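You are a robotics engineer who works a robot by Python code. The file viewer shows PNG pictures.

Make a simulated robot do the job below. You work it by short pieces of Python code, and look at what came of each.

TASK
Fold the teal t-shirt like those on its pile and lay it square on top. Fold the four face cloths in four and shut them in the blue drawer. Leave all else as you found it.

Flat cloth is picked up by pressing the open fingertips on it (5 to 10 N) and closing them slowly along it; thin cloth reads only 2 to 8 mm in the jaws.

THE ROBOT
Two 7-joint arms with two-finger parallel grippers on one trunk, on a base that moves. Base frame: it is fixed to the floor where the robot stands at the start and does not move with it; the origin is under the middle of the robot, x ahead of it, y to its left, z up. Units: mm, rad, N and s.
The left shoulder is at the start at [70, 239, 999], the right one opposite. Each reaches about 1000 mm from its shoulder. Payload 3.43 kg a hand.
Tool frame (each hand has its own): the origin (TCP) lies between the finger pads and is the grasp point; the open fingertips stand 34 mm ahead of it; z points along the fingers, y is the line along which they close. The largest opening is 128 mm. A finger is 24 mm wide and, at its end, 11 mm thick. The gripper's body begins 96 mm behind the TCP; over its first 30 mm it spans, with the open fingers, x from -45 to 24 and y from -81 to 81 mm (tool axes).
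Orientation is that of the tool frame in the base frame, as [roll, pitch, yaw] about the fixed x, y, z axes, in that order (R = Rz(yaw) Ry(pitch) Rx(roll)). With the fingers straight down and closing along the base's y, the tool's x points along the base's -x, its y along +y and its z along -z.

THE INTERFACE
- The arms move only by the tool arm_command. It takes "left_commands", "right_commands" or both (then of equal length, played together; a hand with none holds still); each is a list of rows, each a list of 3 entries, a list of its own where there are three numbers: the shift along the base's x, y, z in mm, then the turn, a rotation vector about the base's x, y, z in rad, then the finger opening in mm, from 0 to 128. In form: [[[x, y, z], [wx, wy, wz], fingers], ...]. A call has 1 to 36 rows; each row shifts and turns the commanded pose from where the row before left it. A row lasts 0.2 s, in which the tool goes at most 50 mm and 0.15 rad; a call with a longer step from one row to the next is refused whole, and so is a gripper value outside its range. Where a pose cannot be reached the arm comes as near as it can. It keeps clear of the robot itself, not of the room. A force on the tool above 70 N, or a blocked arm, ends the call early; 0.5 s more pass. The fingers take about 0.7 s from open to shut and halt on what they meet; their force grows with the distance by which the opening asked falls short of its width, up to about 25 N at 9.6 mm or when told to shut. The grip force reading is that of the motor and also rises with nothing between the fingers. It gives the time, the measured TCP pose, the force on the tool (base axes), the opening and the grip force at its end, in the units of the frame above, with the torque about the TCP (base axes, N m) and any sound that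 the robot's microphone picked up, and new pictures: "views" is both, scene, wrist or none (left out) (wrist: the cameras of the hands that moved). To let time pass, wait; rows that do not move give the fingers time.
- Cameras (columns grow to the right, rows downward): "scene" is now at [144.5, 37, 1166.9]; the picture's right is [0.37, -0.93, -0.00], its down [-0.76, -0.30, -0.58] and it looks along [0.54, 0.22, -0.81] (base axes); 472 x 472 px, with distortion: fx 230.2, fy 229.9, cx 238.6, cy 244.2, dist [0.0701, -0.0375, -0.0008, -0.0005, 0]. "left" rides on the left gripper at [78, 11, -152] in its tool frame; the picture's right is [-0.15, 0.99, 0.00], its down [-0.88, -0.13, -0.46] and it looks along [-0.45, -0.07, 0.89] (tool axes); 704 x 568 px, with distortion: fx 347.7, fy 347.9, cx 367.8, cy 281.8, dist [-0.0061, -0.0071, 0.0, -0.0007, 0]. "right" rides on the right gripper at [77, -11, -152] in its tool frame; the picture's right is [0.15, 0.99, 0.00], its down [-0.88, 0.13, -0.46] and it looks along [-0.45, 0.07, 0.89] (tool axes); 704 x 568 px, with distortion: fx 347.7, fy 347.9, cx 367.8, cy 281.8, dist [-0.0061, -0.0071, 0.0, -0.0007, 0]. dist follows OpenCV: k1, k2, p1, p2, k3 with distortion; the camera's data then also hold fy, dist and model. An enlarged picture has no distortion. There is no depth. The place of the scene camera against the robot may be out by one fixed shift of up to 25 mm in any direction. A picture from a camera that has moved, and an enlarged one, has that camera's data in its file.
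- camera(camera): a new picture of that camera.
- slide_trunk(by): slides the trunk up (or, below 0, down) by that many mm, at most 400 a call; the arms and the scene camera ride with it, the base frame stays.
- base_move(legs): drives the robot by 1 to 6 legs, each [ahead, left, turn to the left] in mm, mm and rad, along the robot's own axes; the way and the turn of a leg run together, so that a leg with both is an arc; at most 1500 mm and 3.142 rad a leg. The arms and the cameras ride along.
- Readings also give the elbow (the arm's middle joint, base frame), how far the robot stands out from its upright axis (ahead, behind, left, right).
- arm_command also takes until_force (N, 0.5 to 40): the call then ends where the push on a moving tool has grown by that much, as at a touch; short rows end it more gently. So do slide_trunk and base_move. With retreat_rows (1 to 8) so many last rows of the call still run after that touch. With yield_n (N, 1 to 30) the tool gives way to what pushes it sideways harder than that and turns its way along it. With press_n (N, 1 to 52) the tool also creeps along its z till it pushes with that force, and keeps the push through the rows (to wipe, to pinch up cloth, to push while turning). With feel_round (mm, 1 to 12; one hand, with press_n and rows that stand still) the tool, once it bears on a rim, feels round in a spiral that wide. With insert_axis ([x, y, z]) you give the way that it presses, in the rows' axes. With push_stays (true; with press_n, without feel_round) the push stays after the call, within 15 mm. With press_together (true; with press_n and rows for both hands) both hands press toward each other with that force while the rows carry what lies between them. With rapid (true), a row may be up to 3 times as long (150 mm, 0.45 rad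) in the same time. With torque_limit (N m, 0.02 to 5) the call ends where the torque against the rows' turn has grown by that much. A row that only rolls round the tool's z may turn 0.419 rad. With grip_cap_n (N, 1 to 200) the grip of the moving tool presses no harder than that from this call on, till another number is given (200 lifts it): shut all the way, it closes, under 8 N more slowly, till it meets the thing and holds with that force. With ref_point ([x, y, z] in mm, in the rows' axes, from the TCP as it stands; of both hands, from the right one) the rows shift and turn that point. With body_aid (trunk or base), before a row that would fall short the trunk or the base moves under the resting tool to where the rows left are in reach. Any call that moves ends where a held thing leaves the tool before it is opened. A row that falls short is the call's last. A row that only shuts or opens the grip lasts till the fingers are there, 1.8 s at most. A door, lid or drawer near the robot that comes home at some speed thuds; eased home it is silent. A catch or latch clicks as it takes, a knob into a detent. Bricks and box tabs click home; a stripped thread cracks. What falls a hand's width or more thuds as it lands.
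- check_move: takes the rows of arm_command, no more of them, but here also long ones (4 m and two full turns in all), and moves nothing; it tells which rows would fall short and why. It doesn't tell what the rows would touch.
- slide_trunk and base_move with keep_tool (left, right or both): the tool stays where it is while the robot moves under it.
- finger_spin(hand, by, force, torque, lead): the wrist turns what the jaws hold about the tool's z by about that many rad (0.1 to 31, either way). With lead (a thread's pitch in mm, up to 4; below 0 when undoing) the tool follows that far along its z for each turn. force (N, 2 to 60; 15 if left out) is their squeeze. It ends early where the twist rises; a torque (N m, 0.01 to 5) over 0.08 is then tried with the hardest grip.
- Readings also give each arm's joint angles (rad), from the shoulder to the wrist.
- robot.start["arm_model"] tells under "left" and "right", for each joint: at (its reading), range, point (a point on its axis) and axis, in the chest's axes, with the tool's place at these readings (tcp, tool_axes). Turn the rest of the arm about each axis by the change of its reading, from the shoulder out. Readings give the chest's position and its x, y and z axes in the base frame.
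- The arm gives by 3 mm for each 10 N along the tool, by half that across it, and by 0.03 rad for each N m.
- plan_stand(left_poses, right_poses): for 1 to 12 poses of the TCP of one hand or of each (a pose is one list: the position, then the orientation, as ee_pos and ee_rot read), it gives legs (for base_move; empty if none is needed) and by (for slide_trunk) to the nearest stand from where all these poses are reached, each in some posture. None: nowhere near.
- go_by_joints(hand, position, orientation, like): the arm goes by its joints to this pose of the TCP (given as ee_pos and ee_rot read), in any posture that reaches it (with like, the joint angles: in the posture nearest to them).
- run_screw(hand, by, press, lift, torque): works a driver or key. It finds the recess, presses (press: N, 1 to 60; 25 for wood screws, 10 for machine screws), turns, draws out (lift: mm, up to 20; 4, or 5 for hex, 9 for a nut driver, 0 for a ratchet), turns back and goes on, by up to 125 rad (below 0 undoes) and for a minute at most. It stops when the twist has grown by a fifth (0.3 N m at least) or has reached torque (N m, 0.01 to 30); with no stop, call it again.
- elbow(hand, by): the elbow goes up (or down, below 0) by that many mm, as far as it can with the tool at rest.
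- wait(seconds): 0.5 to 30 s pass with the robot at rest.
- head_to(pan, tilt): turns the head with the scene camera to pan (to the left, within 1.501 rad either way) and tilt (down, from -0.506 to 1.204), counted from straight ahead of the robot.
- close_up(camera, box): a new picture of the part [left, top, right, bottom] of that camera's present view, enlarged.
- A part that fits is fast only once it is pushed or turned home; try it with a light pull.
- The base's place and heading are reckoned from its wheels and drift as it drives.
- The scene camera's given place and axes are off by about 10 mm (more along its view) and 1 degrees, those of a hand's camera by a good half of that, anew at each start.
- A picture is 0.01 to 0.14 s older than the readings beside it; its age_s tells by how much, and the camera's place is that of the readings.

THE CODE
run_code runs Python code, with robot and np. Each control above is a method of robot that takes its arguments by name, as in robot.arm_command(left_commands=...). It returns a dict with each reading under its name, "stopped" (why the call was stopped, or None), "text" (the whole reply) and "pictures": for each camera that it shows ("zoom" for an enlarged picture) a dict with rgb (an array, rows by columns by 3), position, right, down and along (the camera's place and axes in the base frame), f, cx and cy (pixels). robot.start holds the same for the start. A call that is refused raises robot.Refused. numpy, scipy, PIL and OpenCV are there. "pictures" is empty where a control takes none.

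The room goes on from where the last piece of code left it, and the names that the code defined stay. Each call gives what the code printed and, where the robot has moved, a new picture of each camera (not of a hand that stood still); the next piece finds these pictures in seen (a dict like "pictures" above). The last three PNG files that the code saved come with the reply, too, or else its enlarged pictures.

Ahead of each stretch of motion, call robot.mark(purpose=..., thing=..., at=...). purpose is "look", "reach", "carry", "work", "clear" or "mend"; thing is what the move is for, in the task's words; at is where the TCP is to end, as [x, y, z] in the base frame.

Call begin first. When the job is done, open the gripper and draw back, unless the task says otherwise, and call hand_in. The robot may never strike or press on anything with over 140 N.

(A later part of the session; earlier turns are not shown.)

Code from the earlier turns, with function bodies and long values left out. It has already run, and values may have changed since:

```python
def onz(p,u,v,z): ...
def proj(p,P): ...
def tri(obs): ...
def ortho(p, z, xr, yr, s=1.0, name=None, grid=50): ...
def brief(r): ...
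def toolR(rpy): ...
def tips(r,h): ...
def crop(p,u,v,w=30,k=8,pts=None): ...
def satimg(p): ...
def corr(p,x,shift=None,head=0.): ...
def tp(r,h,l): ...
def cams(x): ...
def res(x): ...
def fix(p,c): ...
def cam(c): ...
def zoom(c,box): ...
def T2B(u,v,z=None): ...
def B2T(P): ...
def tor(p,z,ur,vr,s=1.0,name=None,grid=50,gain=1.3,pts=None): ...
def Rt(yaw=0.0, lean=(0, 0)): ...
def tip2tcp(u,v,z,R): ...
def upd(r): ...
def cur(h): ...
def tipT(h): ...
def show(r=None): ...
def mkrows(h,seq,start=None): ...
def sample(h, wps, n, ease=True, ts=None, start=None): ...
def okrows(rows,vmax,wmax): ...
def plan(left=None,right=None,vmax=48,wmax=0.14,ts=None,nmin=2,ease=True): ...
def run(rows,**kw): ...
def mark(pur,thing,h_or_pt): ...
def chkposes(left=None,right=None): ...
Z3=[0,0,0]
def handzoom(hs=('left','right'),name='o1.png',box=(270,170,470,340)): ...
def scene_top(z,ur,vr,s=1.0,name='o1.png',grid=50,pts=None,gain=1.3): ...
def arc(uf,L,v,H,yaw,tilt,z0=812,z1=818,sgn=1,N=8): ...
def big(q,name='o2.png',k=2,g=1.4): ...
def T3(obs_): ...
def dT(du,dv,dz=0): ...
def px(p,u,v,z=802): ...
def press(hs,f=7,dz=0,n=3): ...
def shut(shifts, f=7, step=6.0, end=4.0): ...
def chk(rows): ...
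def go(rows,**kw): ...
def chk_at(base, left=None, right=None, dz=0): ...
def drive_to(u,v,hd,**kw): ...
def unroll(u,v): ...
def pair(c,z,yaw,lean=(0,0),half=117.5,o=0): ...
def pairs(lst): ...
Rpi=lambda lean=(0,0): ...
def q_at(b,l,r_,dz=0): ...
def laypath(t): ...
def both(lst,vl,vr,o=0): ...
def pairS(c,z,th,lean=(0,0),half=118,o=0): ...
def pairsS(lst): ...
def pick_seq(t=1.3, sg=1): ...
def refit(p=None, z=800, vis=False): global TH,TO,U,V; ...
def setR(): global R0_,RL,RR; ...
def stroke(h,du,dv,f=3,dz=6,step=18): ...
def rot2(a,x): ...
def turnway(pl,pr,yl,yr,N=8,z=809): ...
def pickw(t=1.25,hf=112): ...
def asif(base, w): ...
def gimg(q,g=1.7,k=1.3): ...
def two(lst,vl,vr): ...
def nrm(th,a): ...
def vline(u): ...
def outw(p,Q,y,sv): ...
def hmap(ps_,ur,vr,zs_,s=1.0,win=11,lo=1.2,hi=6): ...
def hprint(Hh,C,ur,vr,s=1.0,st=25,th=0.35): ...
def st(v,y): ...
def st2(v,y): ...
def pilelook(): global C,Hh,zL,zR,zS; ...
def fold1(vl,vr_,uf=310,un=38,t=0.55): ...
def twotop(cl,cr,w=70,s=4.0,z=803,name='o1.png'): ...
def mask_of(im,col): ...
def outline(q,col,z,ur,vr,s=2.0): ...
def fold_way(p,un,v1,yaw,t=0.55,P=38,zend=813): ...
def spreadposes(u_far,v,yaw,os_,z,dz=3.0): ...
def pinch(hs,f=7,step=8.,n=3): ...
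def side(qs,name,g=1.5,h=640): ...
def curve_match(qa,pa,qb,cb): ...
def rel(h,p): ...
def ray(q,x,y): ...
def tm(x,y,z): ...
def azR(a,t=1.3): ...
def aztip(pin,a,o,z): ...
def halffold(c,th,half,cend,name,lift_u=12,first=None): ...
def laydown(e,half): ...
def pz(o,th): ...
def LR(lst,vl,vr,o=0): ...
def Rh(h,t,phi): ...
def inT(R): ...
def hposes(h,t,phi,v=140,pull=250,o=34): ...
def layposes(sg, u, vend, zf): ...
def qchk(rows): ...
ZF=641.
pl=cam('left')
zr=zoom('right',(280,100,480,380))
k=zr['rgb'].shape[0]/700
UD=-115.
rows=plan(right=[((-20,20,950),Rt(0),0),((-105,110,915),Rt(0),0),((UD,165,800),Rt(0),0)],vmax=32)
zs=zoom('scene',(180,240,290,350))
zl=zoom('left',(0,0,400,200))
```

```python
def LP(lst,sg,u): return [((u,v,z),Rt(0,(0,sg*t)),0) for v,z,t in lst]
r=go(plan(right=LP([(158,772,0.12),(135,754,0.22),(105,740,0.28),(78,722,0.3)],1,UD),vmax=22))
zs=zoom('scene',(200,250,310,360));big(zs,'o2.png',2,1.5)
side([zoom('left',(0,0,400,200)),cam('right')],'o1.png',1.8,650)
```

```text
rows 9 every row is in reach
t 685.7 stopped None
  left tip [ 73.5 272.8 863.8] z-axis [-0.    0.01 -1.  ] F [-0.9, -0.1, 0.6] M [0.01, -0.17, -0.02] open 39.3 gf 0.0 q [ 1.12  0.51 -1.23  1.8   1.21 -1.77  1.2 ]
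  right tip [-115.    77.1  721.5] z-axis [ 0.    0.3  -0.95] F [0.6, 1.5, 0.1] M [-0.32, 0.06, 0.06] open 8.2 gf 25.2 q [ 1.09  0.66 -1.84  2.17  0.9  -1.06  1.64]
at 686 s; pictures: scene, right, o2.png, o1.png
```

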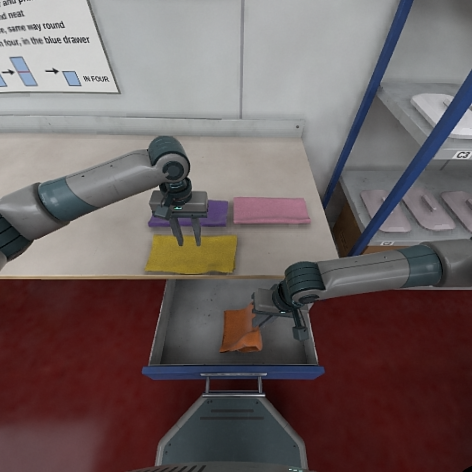

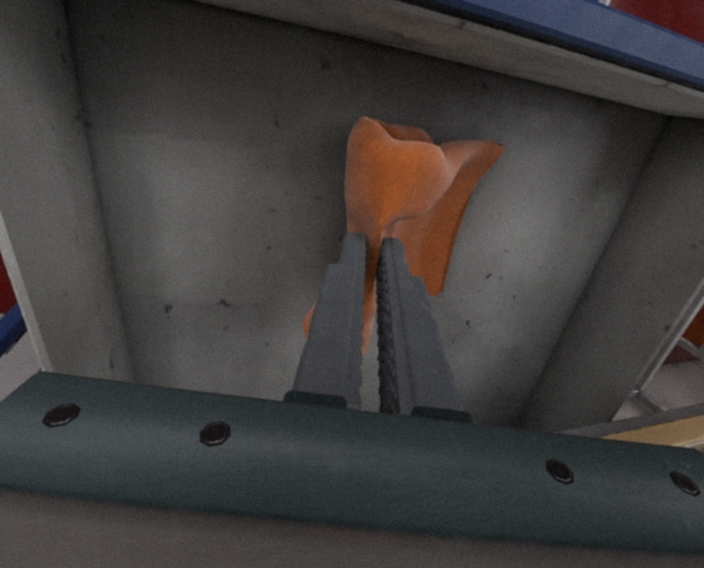

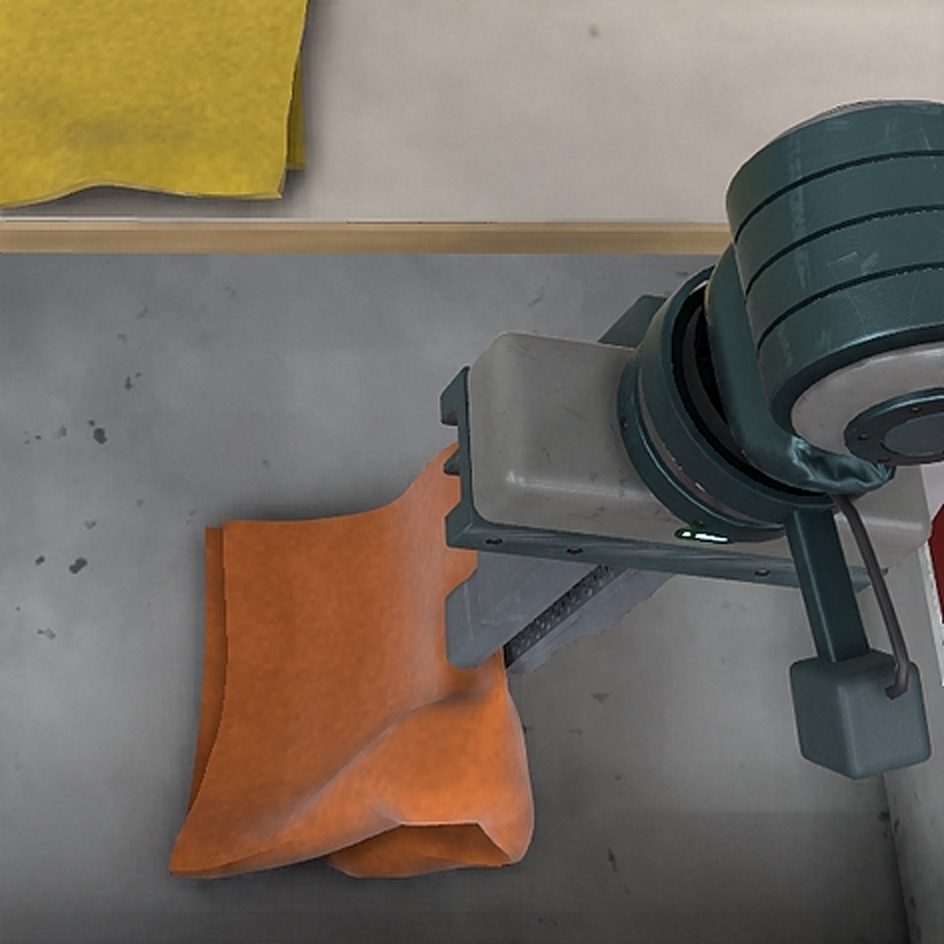

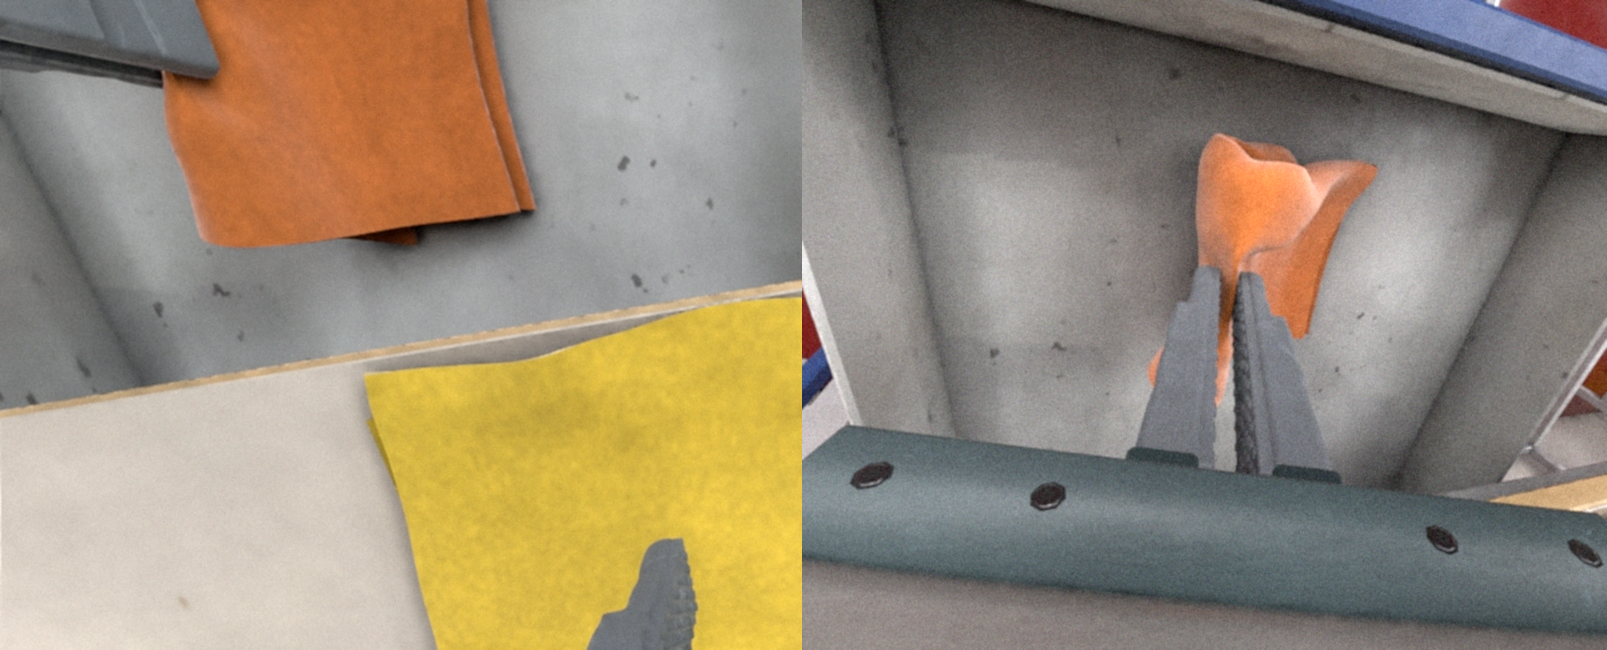

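```python
r=go(plan(right=LP([(48,697,0.32),(20,675,0.35),(2,663,0.36)],1,UD),vmax=22))
zs=zoom('scene',(210,260,320,370));big(zs,'o2.png',2,1.5)
side([zoom('left',(0,0,300,200)),zoom('right',(250,70,560,380))],'o1.png',1.8,650)
```

```text
rows 6 every row is in reach
t 687.6 stopped None
  left tip [ 73.5 272.8 863.8] z-axis [-0.    0.01 -1.  ] F [-0.9, -0.1, 0.4] M [-0.01, -0.16, -0.01] open 39.3 gf 0.0 q [ 1.12  0.51 -1.23  1.8   1.21 -1.77  1.2 ]
  right tip [-115.4    2.8  663.9] z-axis [-0.    0.35 -0.94] F [-0.2, 1.9, 1.0] M [-0.24, -0.04, 0.03] open 8.2 gf 25.0 q [ 1.03  0.83 -1.91  2.06  0.91 -0.8   1.41]
at 688 s; pictures: scene, right, o2.png, o1.png
```

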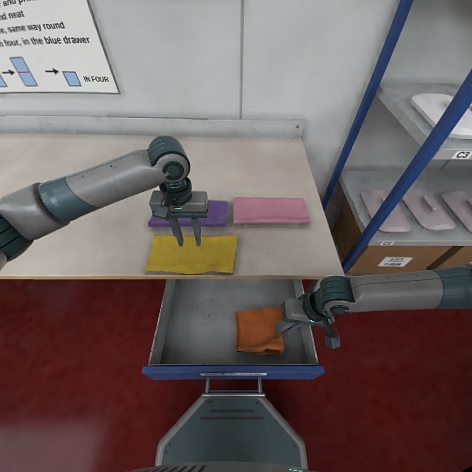

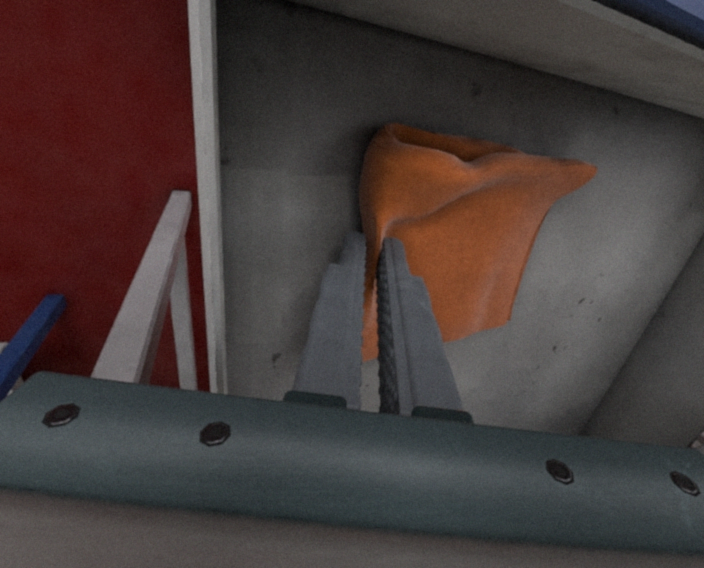

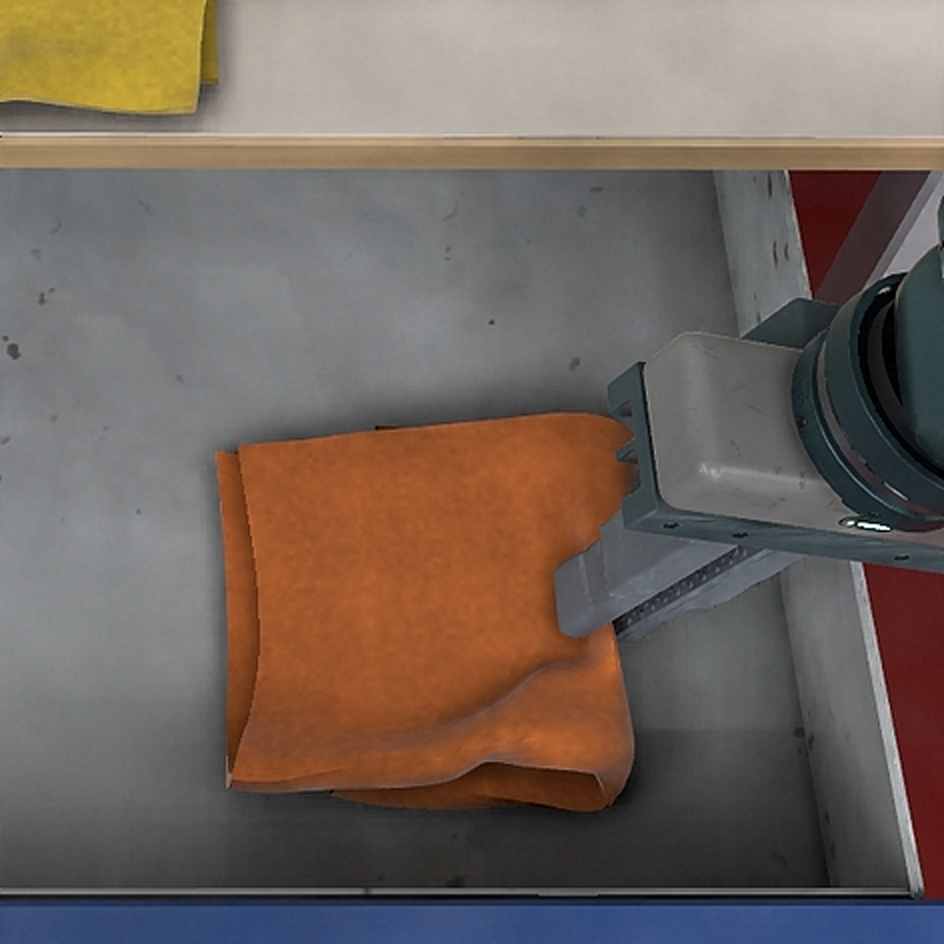

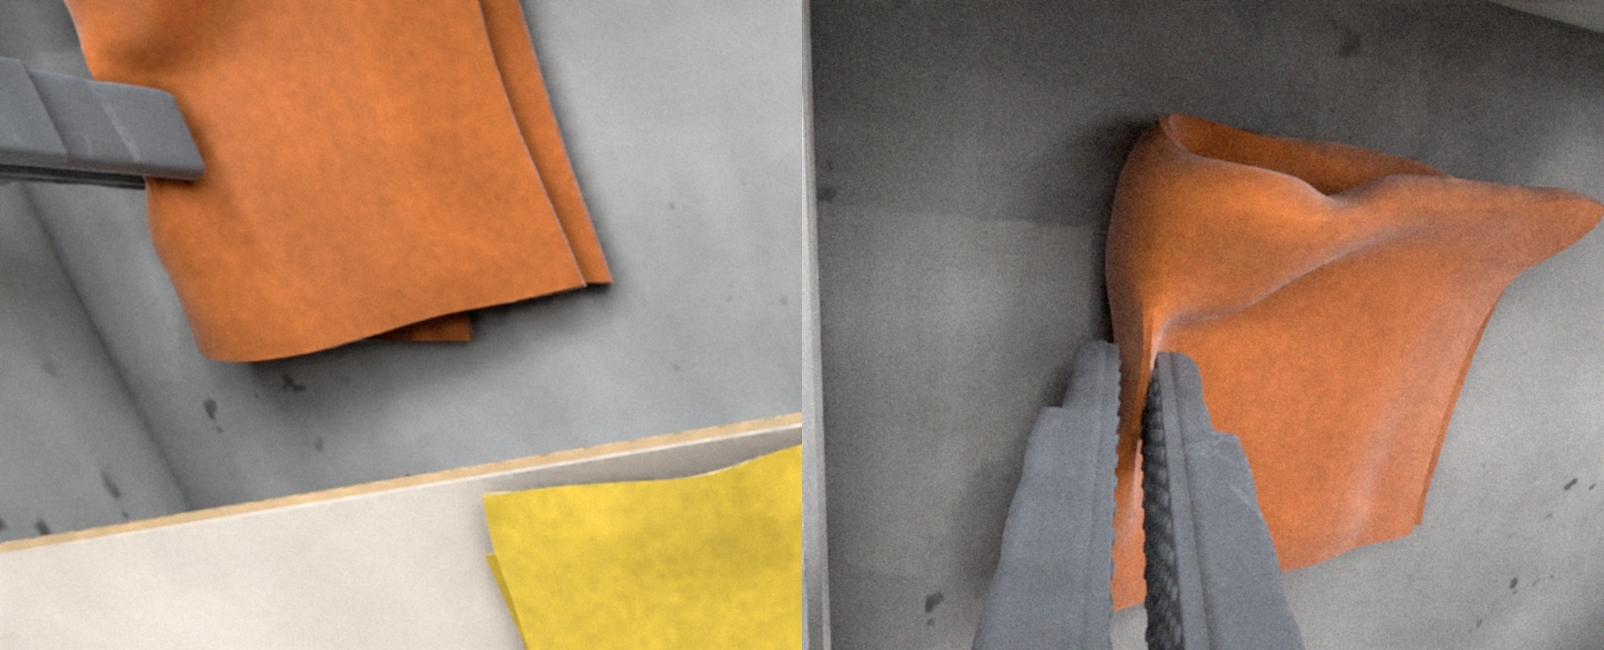

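```python
pr=cam('right')
for xy in((212,50),(220,300)):
    print([ (z,px(pr,xy[0],xy[1],z)[:2].tolist()) for z in(725,735,745)])
q=scene_top(651,(-215,-15),(-70,160),4.0,'o1.png',10,gain=1.7)
zl=zoom('left',(0,0,300,200));tor(zl,649,(-150,-15),(-70,160),4.0,'o2.png',10,1.7);
```

```text
[(725, [-192.7, -72.4]), (735, [-192.2, -72.2]), (745, [-191.6, -72.0])]
[(725, [-127.1, -72.7]), (735, [-133.1, -72.4]), (745, [-139.1, -72.2])]
at 688 s; pictures: o1.png, o2.png
```

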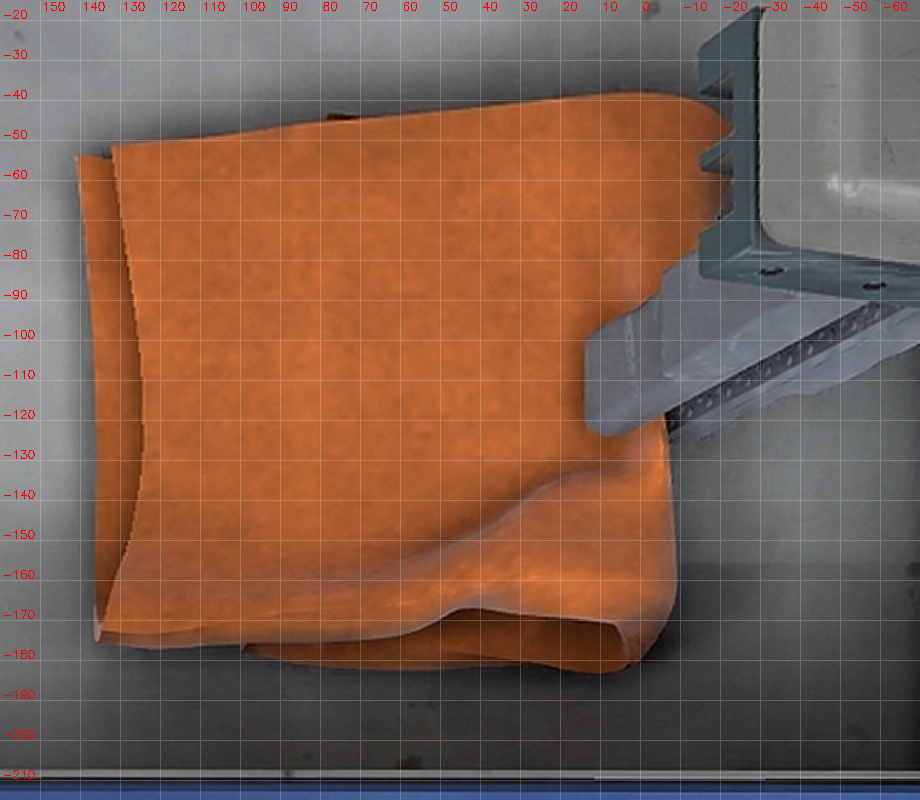

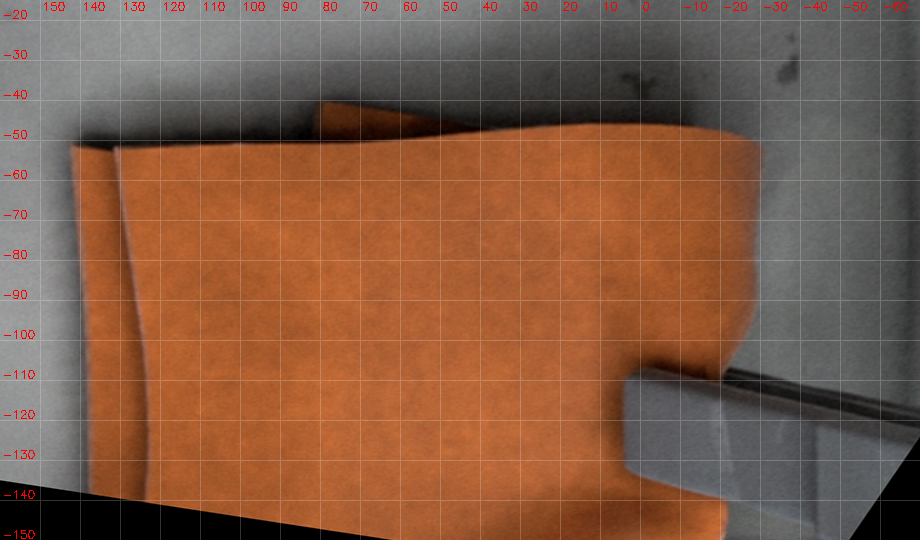

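```python
mark('clear','orange face cloth',(UD,8,700))
r=go(plan(right=[((UD,2,665),Rt(0,(0,0.34)),20),((UD,4,676),Rt(0,(0,0.25)),30),((UD,12,705),Rt(0.1,(0,0.12)),34)],vmax=18,ts=[1,2,3.5],nmin=4,ease=False))
if not r['stopped']:
    mark('mend','orange face cloth: even its edges',(UD,160,680))
    r=go(plan(right=[((UD,90,715),Rt(0.8),55),((UD,160,690),Rt(np.pi/2),70)],vmax=35))
q=scene_top(651,(-215,-15),(-70,190),4.0,'o1.png',10,gain=1.7)
side([zoom('left',(0,0,300,200)),cam('right')],'o2.png',1.8,650)
```

```text
rows 5 every row is in reach
t 689.7 stopped None
  left tip [ 73.6 273.  863.7] z-axis [-0.    0.01 -1.  ] F [-0.7, -0.2, 0.1] M [0.03, -0.13, -0.02] open 39.3 gf 0.1 q [ 1.12  0.51 -1.23  1.8   1.21 -1.77  1.2 ]
  right tip [-114.5   11.3  704.5] z-axis [-0.    0.12 -0.99] F [0.0, 0.6, 0.1] M [-0.12, -0.03, -0.03] open 34.2 gf 0.1 q [ 1.15  0.69 -1.93  2.17  0.91 -1.15  1.54]
rows 13 every row is in reach
t 693.6 stopped None
  left tip [ 73.7 273.8 863.6] z-axis [-0.  0. -1.] F [-0.6, 0.0, 0.2] M [-0.01, -0.11, -0.02] open 39.3 gf 0.0 q [ 1.12  0.51 -1.23  1.8   1.21 -1.77  1.2 ]
  right tip [-115.2  160.6  690. ] z-axis [ 0.  0. -1.] F [-0.1, 0.5, -0.3] M [-0.1, -0.05, -0.05] open 70.1 gf 0.0 q [ 1.32  0.14 -2.15  1.94  1.07 -1.12  0.41]
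at 694 s; pictures: scene, right, o1.png, o2.png
```

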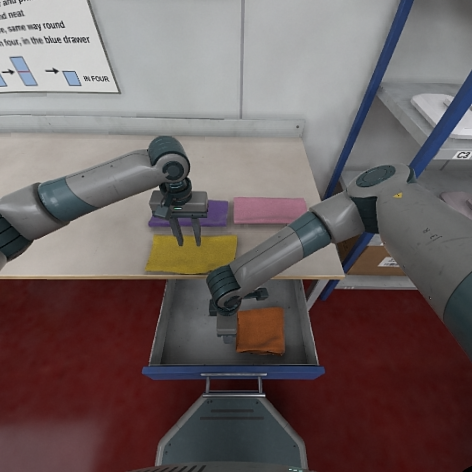

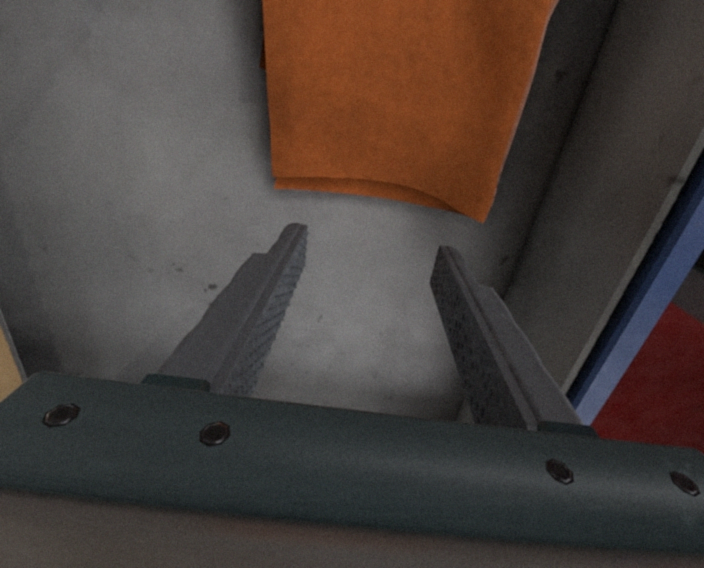

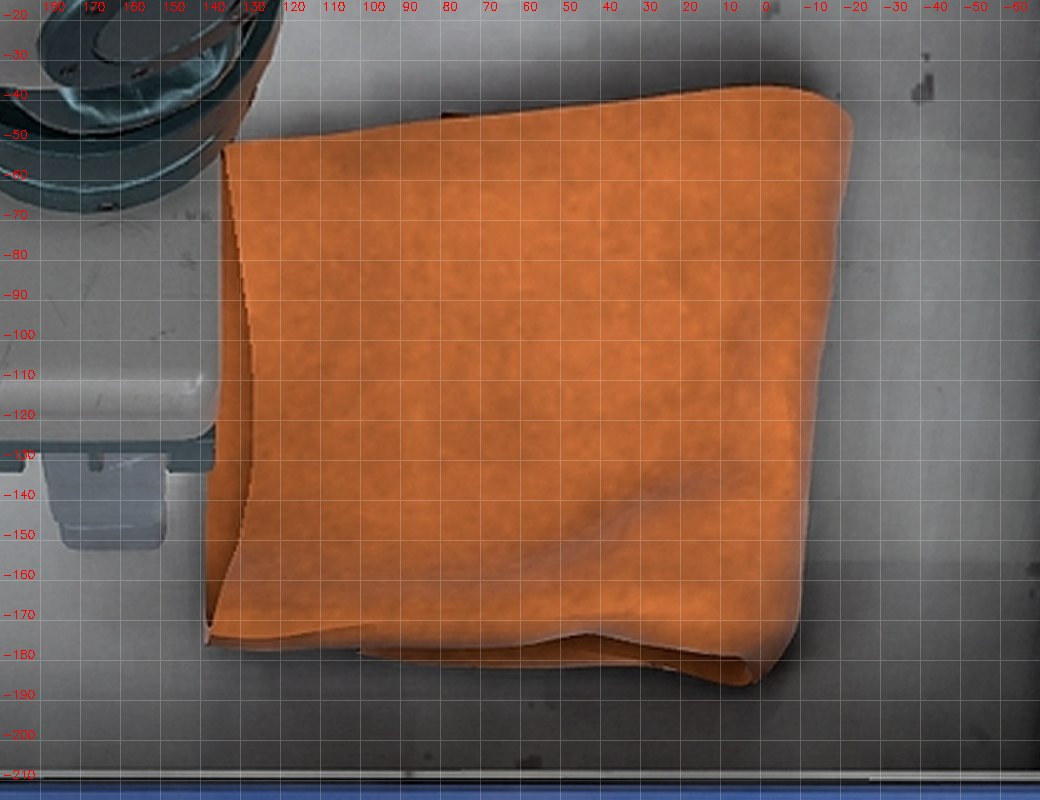

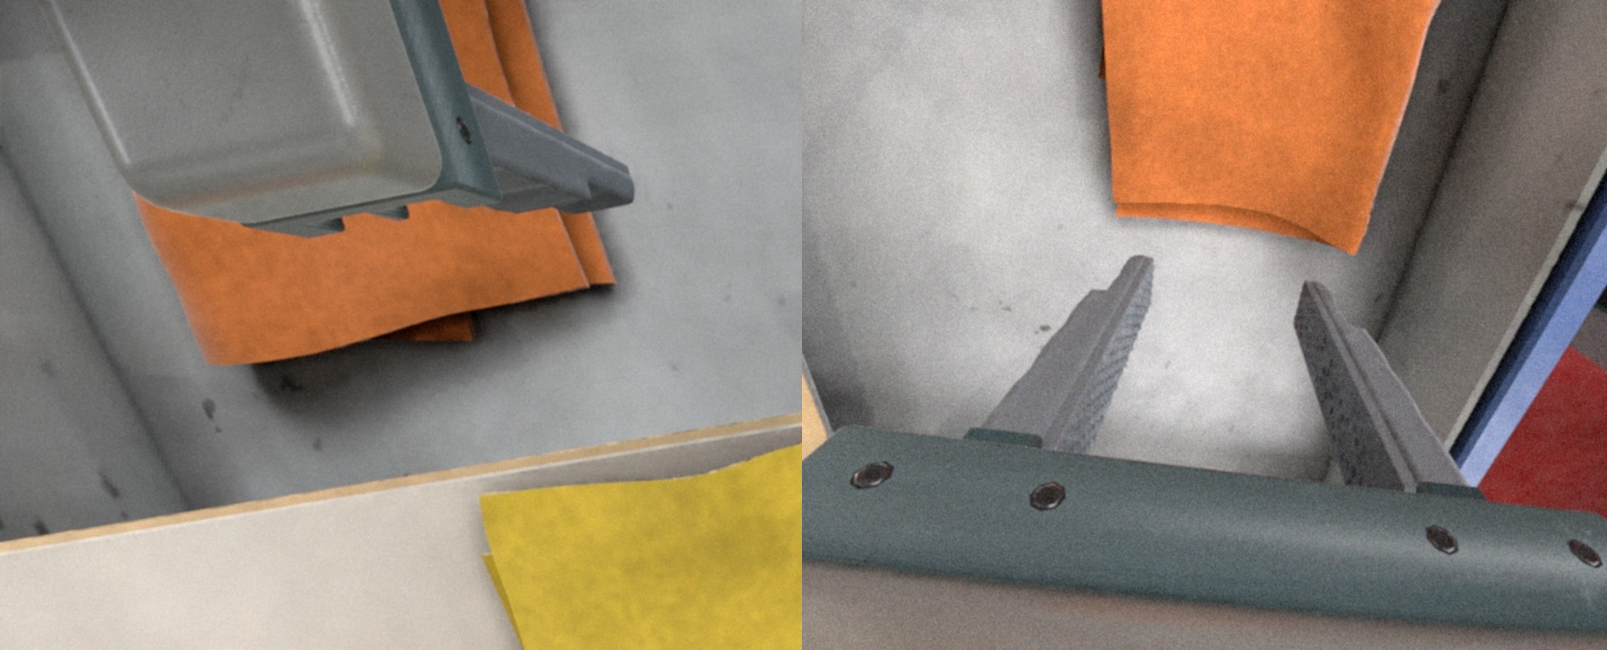

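```python
RP=Rt(np.pi/2+0.05)
r=go(plan(right=[((-114,158,660),RP,70),((-114,157,647),RP,70)],vmax=25))
r=run({'right':[[Z3,Z3,70]]*4},press_n=3)
tz=tipT('right');print(tz,r['right_contact_force'])
```

```text
rows 2 every row is in reach
t 694.7 stopped None
  left tip [ 73.5 273.7 863.7] z-axis [-0.  0. -1.] F [-0.7, 0.3, 0.3] M [-0.07, -0.11, -0.02] open 39.3 gf 0.0 q [ 1.12  0.51 -1.22  1.8   1.21 -1.77  1.2 ]
  right tip [-114.   156.9  646.7] z-axis [ 0. -0. -1.] F [0.0, 0.1, 0.5] M [-0.04, -0.03, -0.01] open 70.1 gf 0.2 q [ 1.27  0.13 -2.2   1.85  1.02 -1.06  0.35]
t 695.8 stopped None
  left tip [ 73.6 273.7 863.7] z-axis [-0.  0. -1.] F [-0.5, 0.2, 0.3] M [-0.04, -0.08, -0.02] open 39.3 gf 0.2 q [ 1.12  0.51 -1.22  1.8   1.21 -1.77  1.2 ]
  right tip [-114.2  156.7  644.4] z-axis [ 0. -0. -1.] F [0.7, -0.7, 1.7] M [-0.05, 0.04, 0.02] open 69.9 gf 0.1 q [ 1.26  0.13 -2.2   1.85  1.02 -1.06  0.35]
[-114.241  156.733  644.4  ] [0.7, -0.7, 1.7]
at 696 s; pictures: scene, right
```

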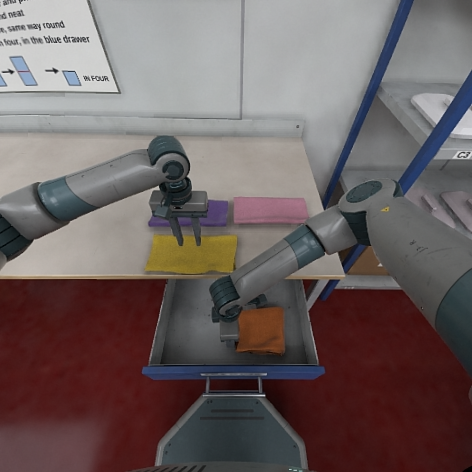

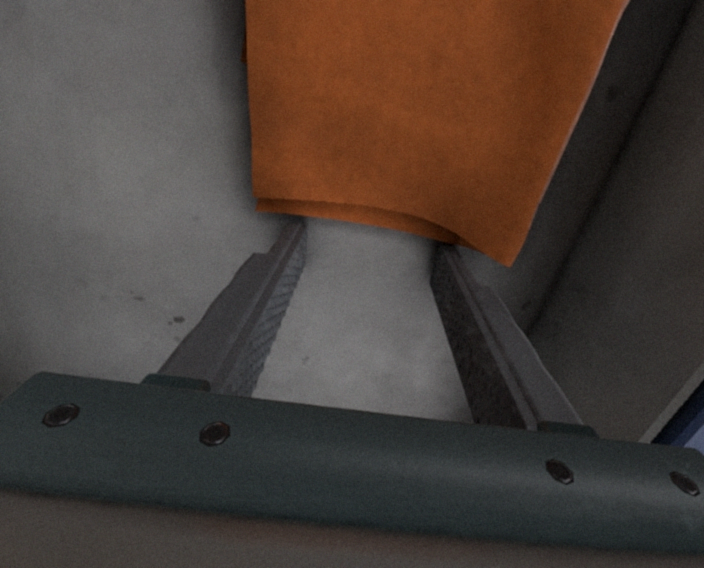

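```python
ZF=644.4
r=go({'right':[[dT(0,-4,1.2),Z3,70],[dT(0,-8,0),Z3,70],[dT(0,-8,0),Z3,70],[dT(0,-8,0),Z3,70]]})
q=scene_top(654,(-215,-15),(-70,190),4.0,'o1.png',10,gain=1.7)
side([zoom('left',(0,0,300,200)),cam('right')],'o2.png',1.8,650)
```

```text
rows 4 every row is in reach
t 697.2 stopped None
  left tip [ 73.6 273.6 863.6] z-axis [-0.  0. -1.] F [-0.6, -0.3, 0.1] M [0.03, -0.12, -0.02] open 39.3 gf 0.1 q [ 1.12  0.51 -1.22  1.8   1.21 -1.77  1.2 ]
  right tip [-114.7  128.7  644.8] z-axis [ 0. -0. -1.] F [-0.5, 0.1, 0.2] M [0.0, -0.11, -0.02] open 70.1 gf 0.0 q [ 1.27  0.19 -2.22  1.9   0.99 -1.05  0.34]
at 697 s; pictures: scene, right, o1.png, o2.png
```

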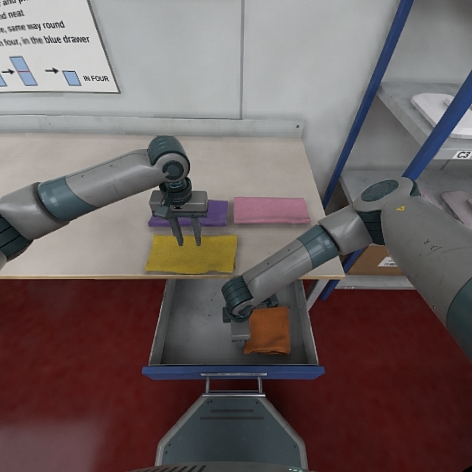

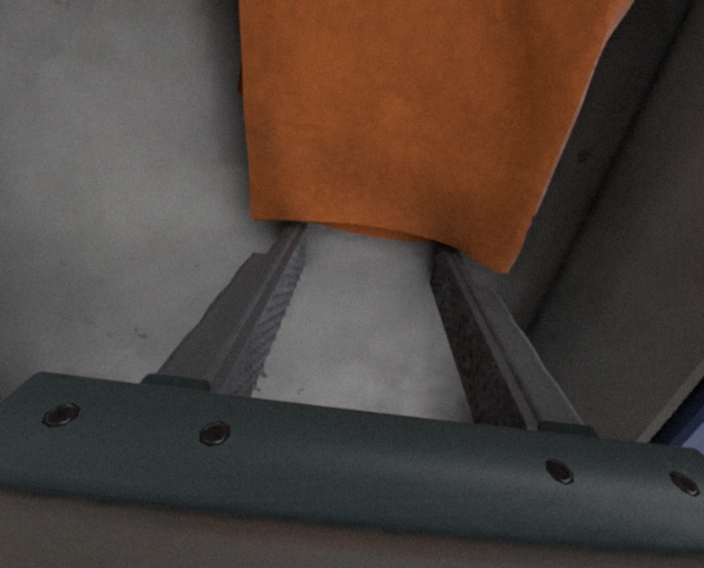

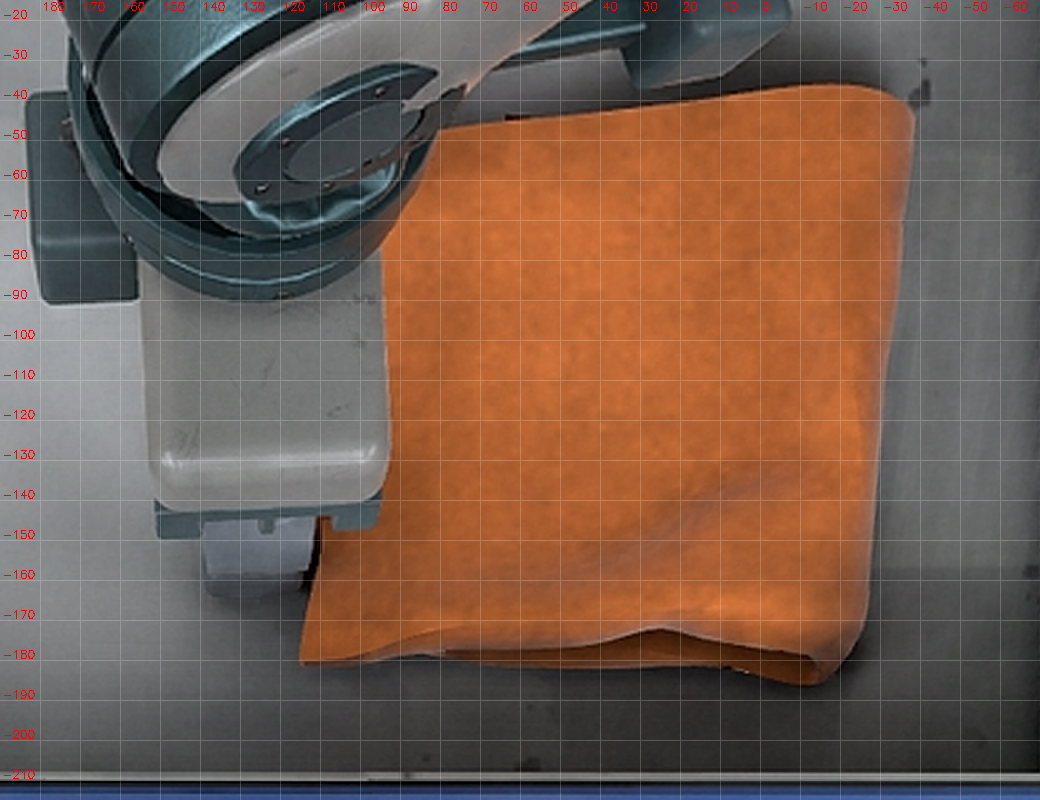

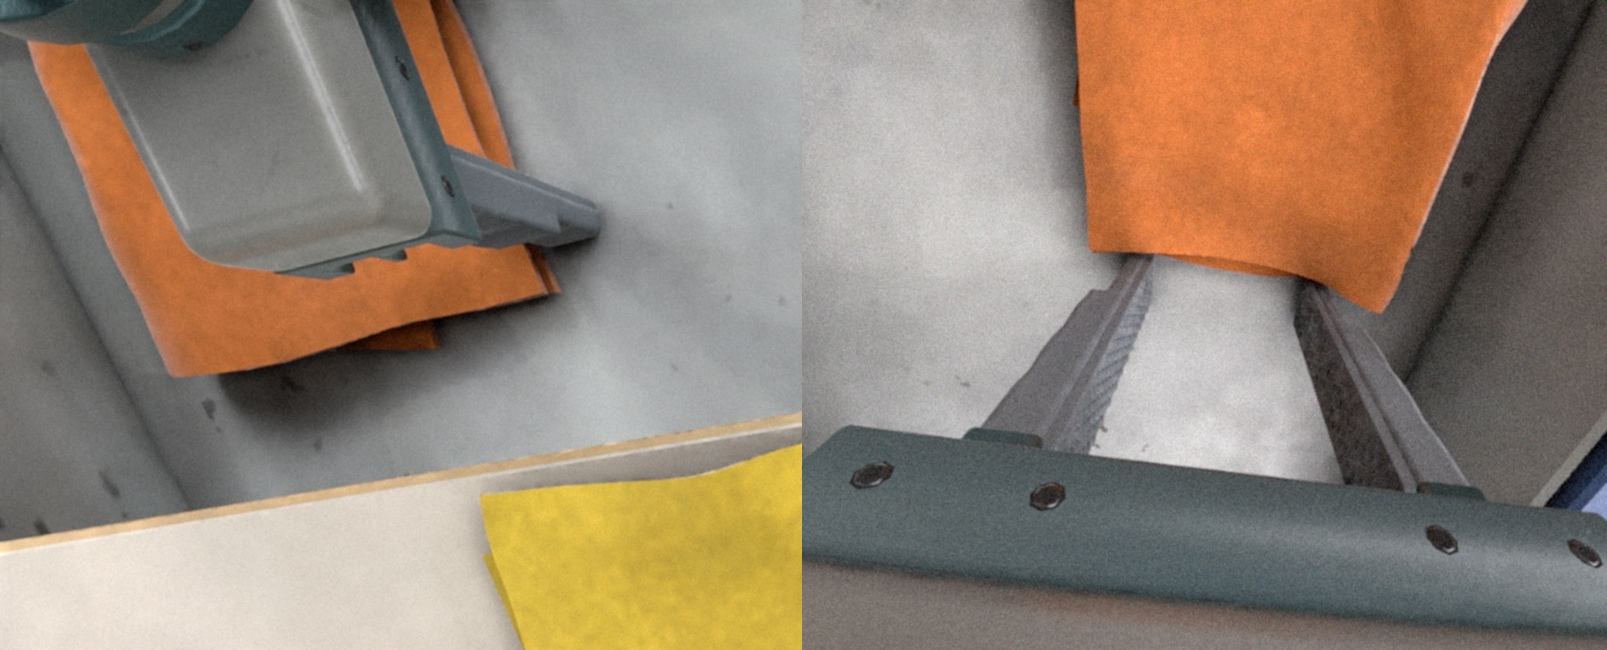

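```python
RP=Rt(np.pi/2+0.03)
r=go(plan(right=[((-114,131,664),RP,55),((-113,112,668),RP,38),((-113,107,656),RP,36)],vmax=20))
r=press(['right'],7)
print(tipT('right'))
handzoom(('right',),'o1.png',(200,60,560,350))
```

```text
rows 3 every row is in reach
t 698.5 stopped None
  left tip [ 73.6 273.7 863.6] z-axis [-0.  0. -1.] F [-0.5, -0.2, 0.4] M [0.02, -0.09, -0.02] open 39.3 gf 0.2 q [ 1.12  0.51 -1.23  1.8   1.21 -1.77  1.2 ]
  right tip [-112.7  107.3  655.9] z-axis [ 0. -0. -1.] F [-0.1, 0.4, 0.5] M [-0.05, -0.04, -0.02] open 36.3 gf 0.1 q [ 1.3   0.24 -2.23  1.94  0.98 -1.05  0.36]
t 699.6 stopped None
  left tip [ 73.5 273.6 863.7] z-axis [-0.  0. -1.] F [-0.5, 0.1, 0.2] M [-0.02, -0.08, -0.01] open 39.3 gf 0.0 q [ 1.12  0.51 -1.23  1.8   1.21 -1.77  1.2 ]
  right tip [-112.2  107.1  650. ] z-axis [ 0. -0. -1.] F [-0.1, 0.6, 3.9] M [-0.09, -0.01, -0.01] open 36.1 gf 0.1 q [ 1.29  0.24 -2.23  1.93  0.98 -1.05  0.35]
t 700.3 stopped None
  left tip [ 73.5 273.5 863.7] z-axis [-0.  0. -1.] F [-0.4, 0.0, 0.1] M [-0.01, -0.07, -0.01] open 39.3 gf 0.2 q [ 1.12  0.51 -1.23  1.8   1.21 -1.77  1.2 ]
  right tip [-112.2  107.2  649.2] z-axis [-0. -0. -1.] F [0.4, -0.3, 6.8] M [-0.15, 0.04, -0.01] open 36.1 gf 0.0 q [ 1.29  0.24 -2.23  1.93  0.98 -1.05  0.35]
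[-112.249  107.247  649.2  ]
at 700 s; pictures: scene, right, o1.png
```

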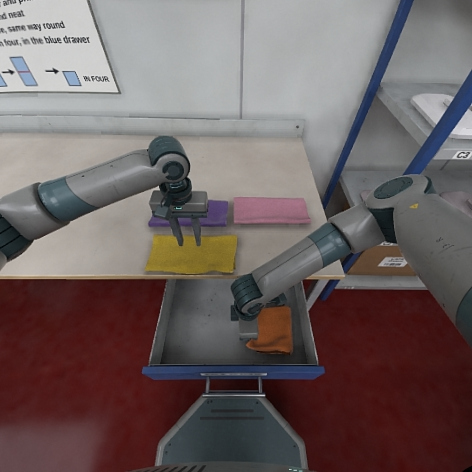

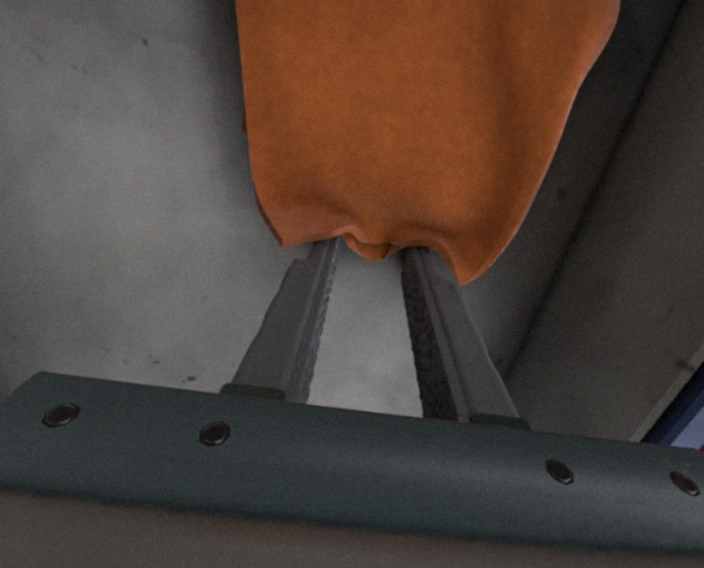

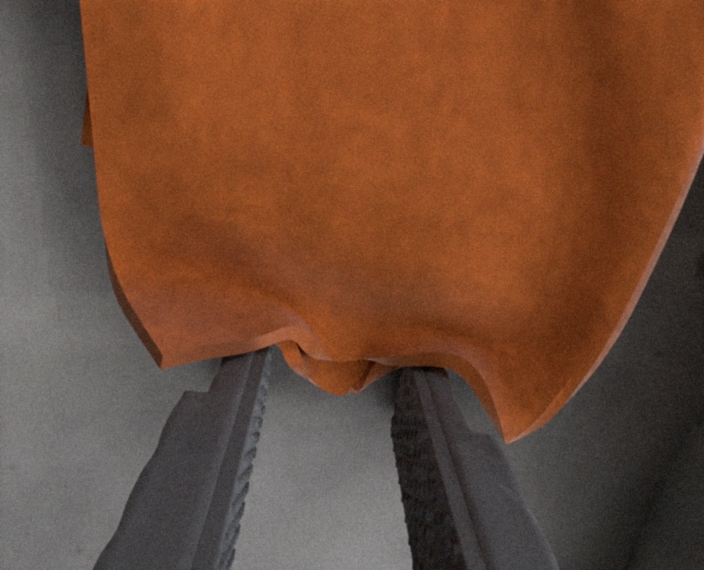

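```python
zs=zoom('scene',(225,290,305,370));big(zs,'o1.png',2,1.6)
side([zoom('left',(0,0,240,170)),zoom('right',(260,170,500,310))],'o2.png',1.9,650)
q=scene_top(654,(-215,-15),(-70,190),4.0,'o3.png',10,gain=1.7)
```

```text
at 700 s; pictures: o1.png, o2.png, o3.png
```

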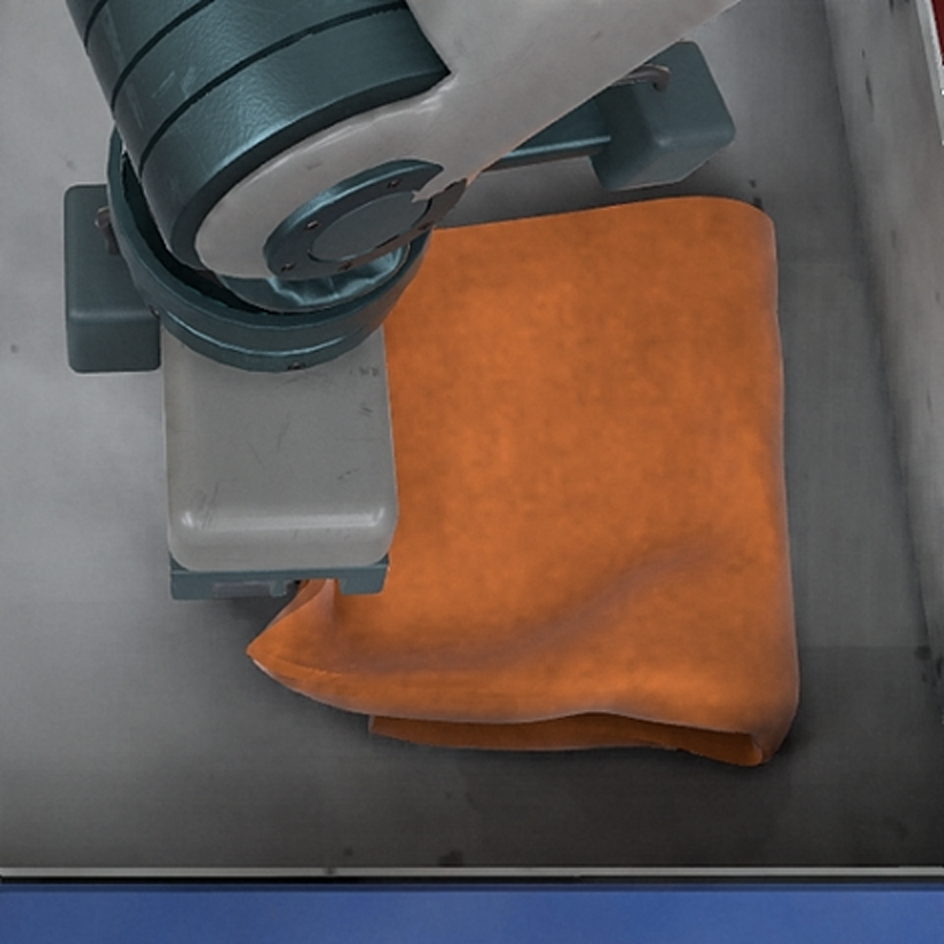

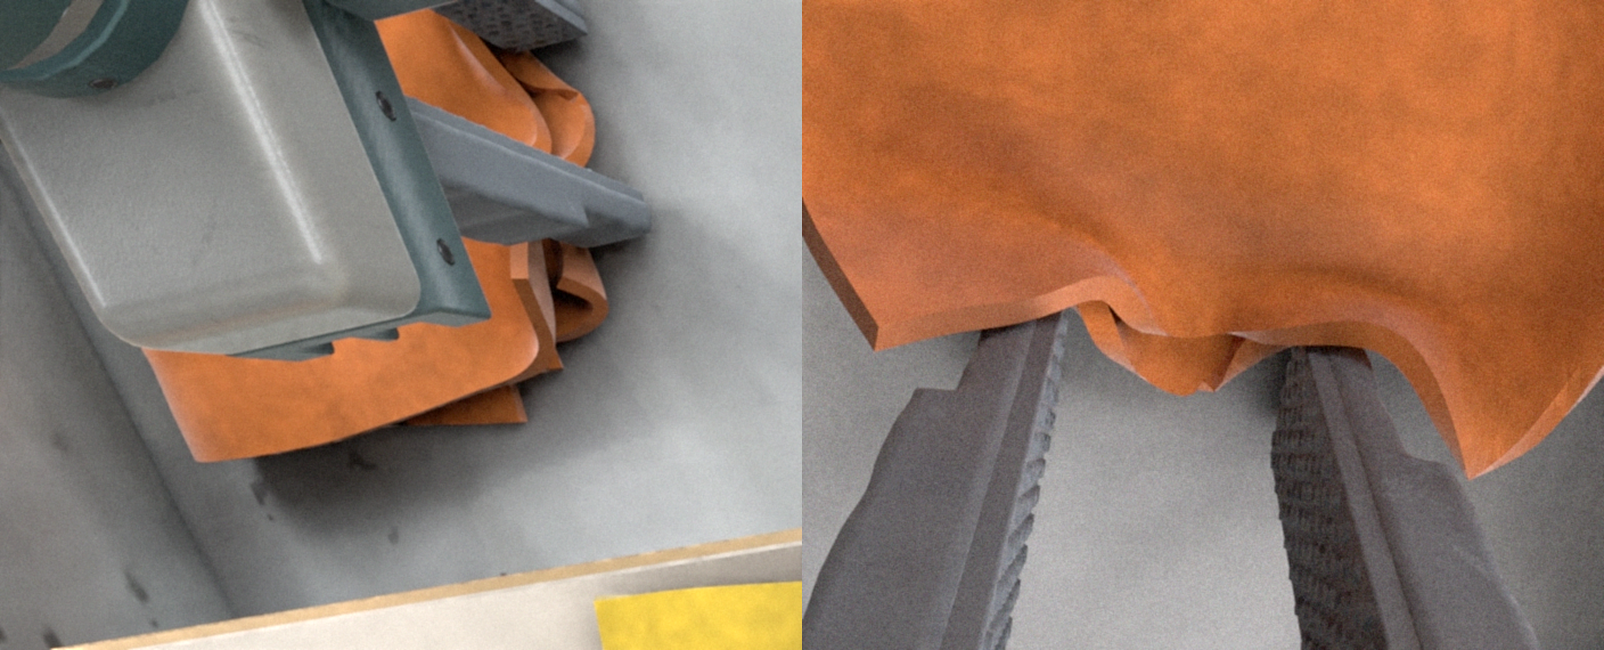

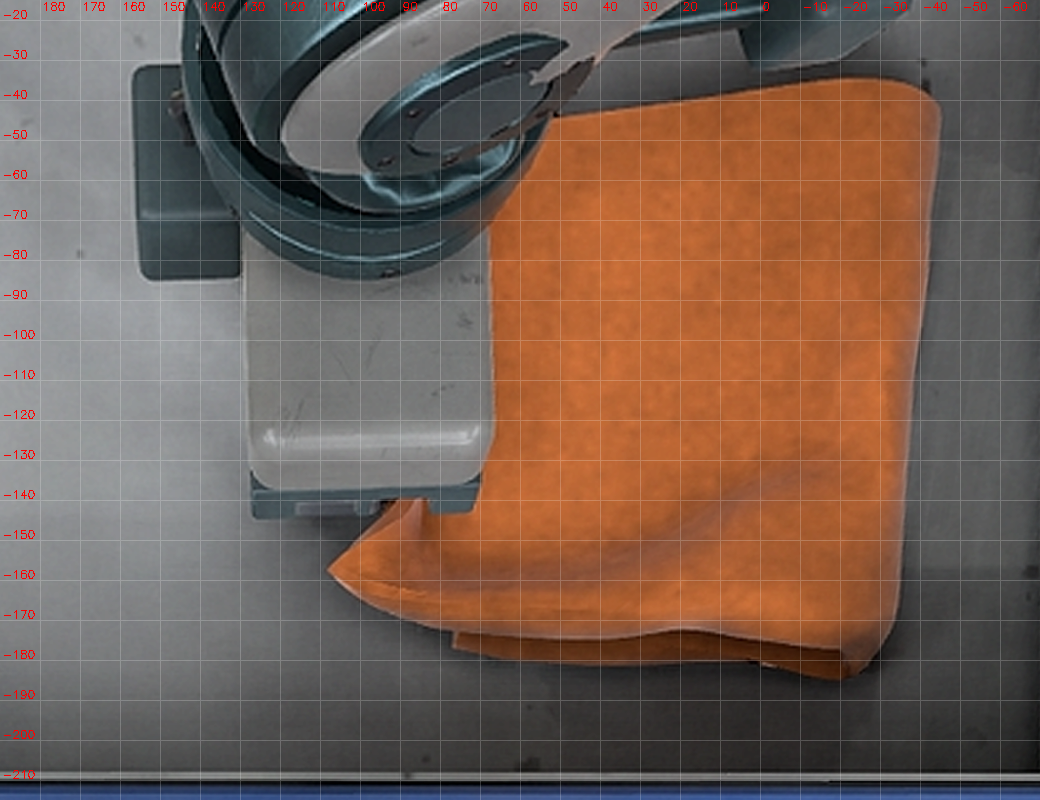

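```python
r=go({'right':[[dT(0,6,3),Z3,36],[dT(0,12,0),Z3,36],[dT(0,14,2),Z3,36],[dT(0,8,14),Z3,36],[dT(0,-4,22),Z3,36]]})
q=scene_top(654,(-215,-15),(-70,190),4.0,'o3.png',10,gain=1.7)
side([zoom('left',(0,0,240,170)),zoom('right',(200,0,560,290))],'o2.png',1.9,650)
```

```text
rows 5 every row is in reach
t 701.9 stopped None
  left tip [ 73.6 273.6 863.7] z-axis [-0.  0. -1.] F [-0.2, 0.0, 0.1] M [0.0, -0.03, -0.02] open 39.3 gf 0.0 q [ 1.12  0.51 -1.23  1.8   1.21 -1.77  1.2 ]
  right tip [-112.9  143.1  688.7] z-axis [ 0. -0. -1.] F [-0.2, -0.2, -0.4] M [0.04, -0.06, -0.03] open 36.1 gf 0.1 q [ 1.33  0.18 -2.16  1.96  1.06 -1.11  0.38]
at 702 s; pictures: scene, right, o3.png, o2.png
```

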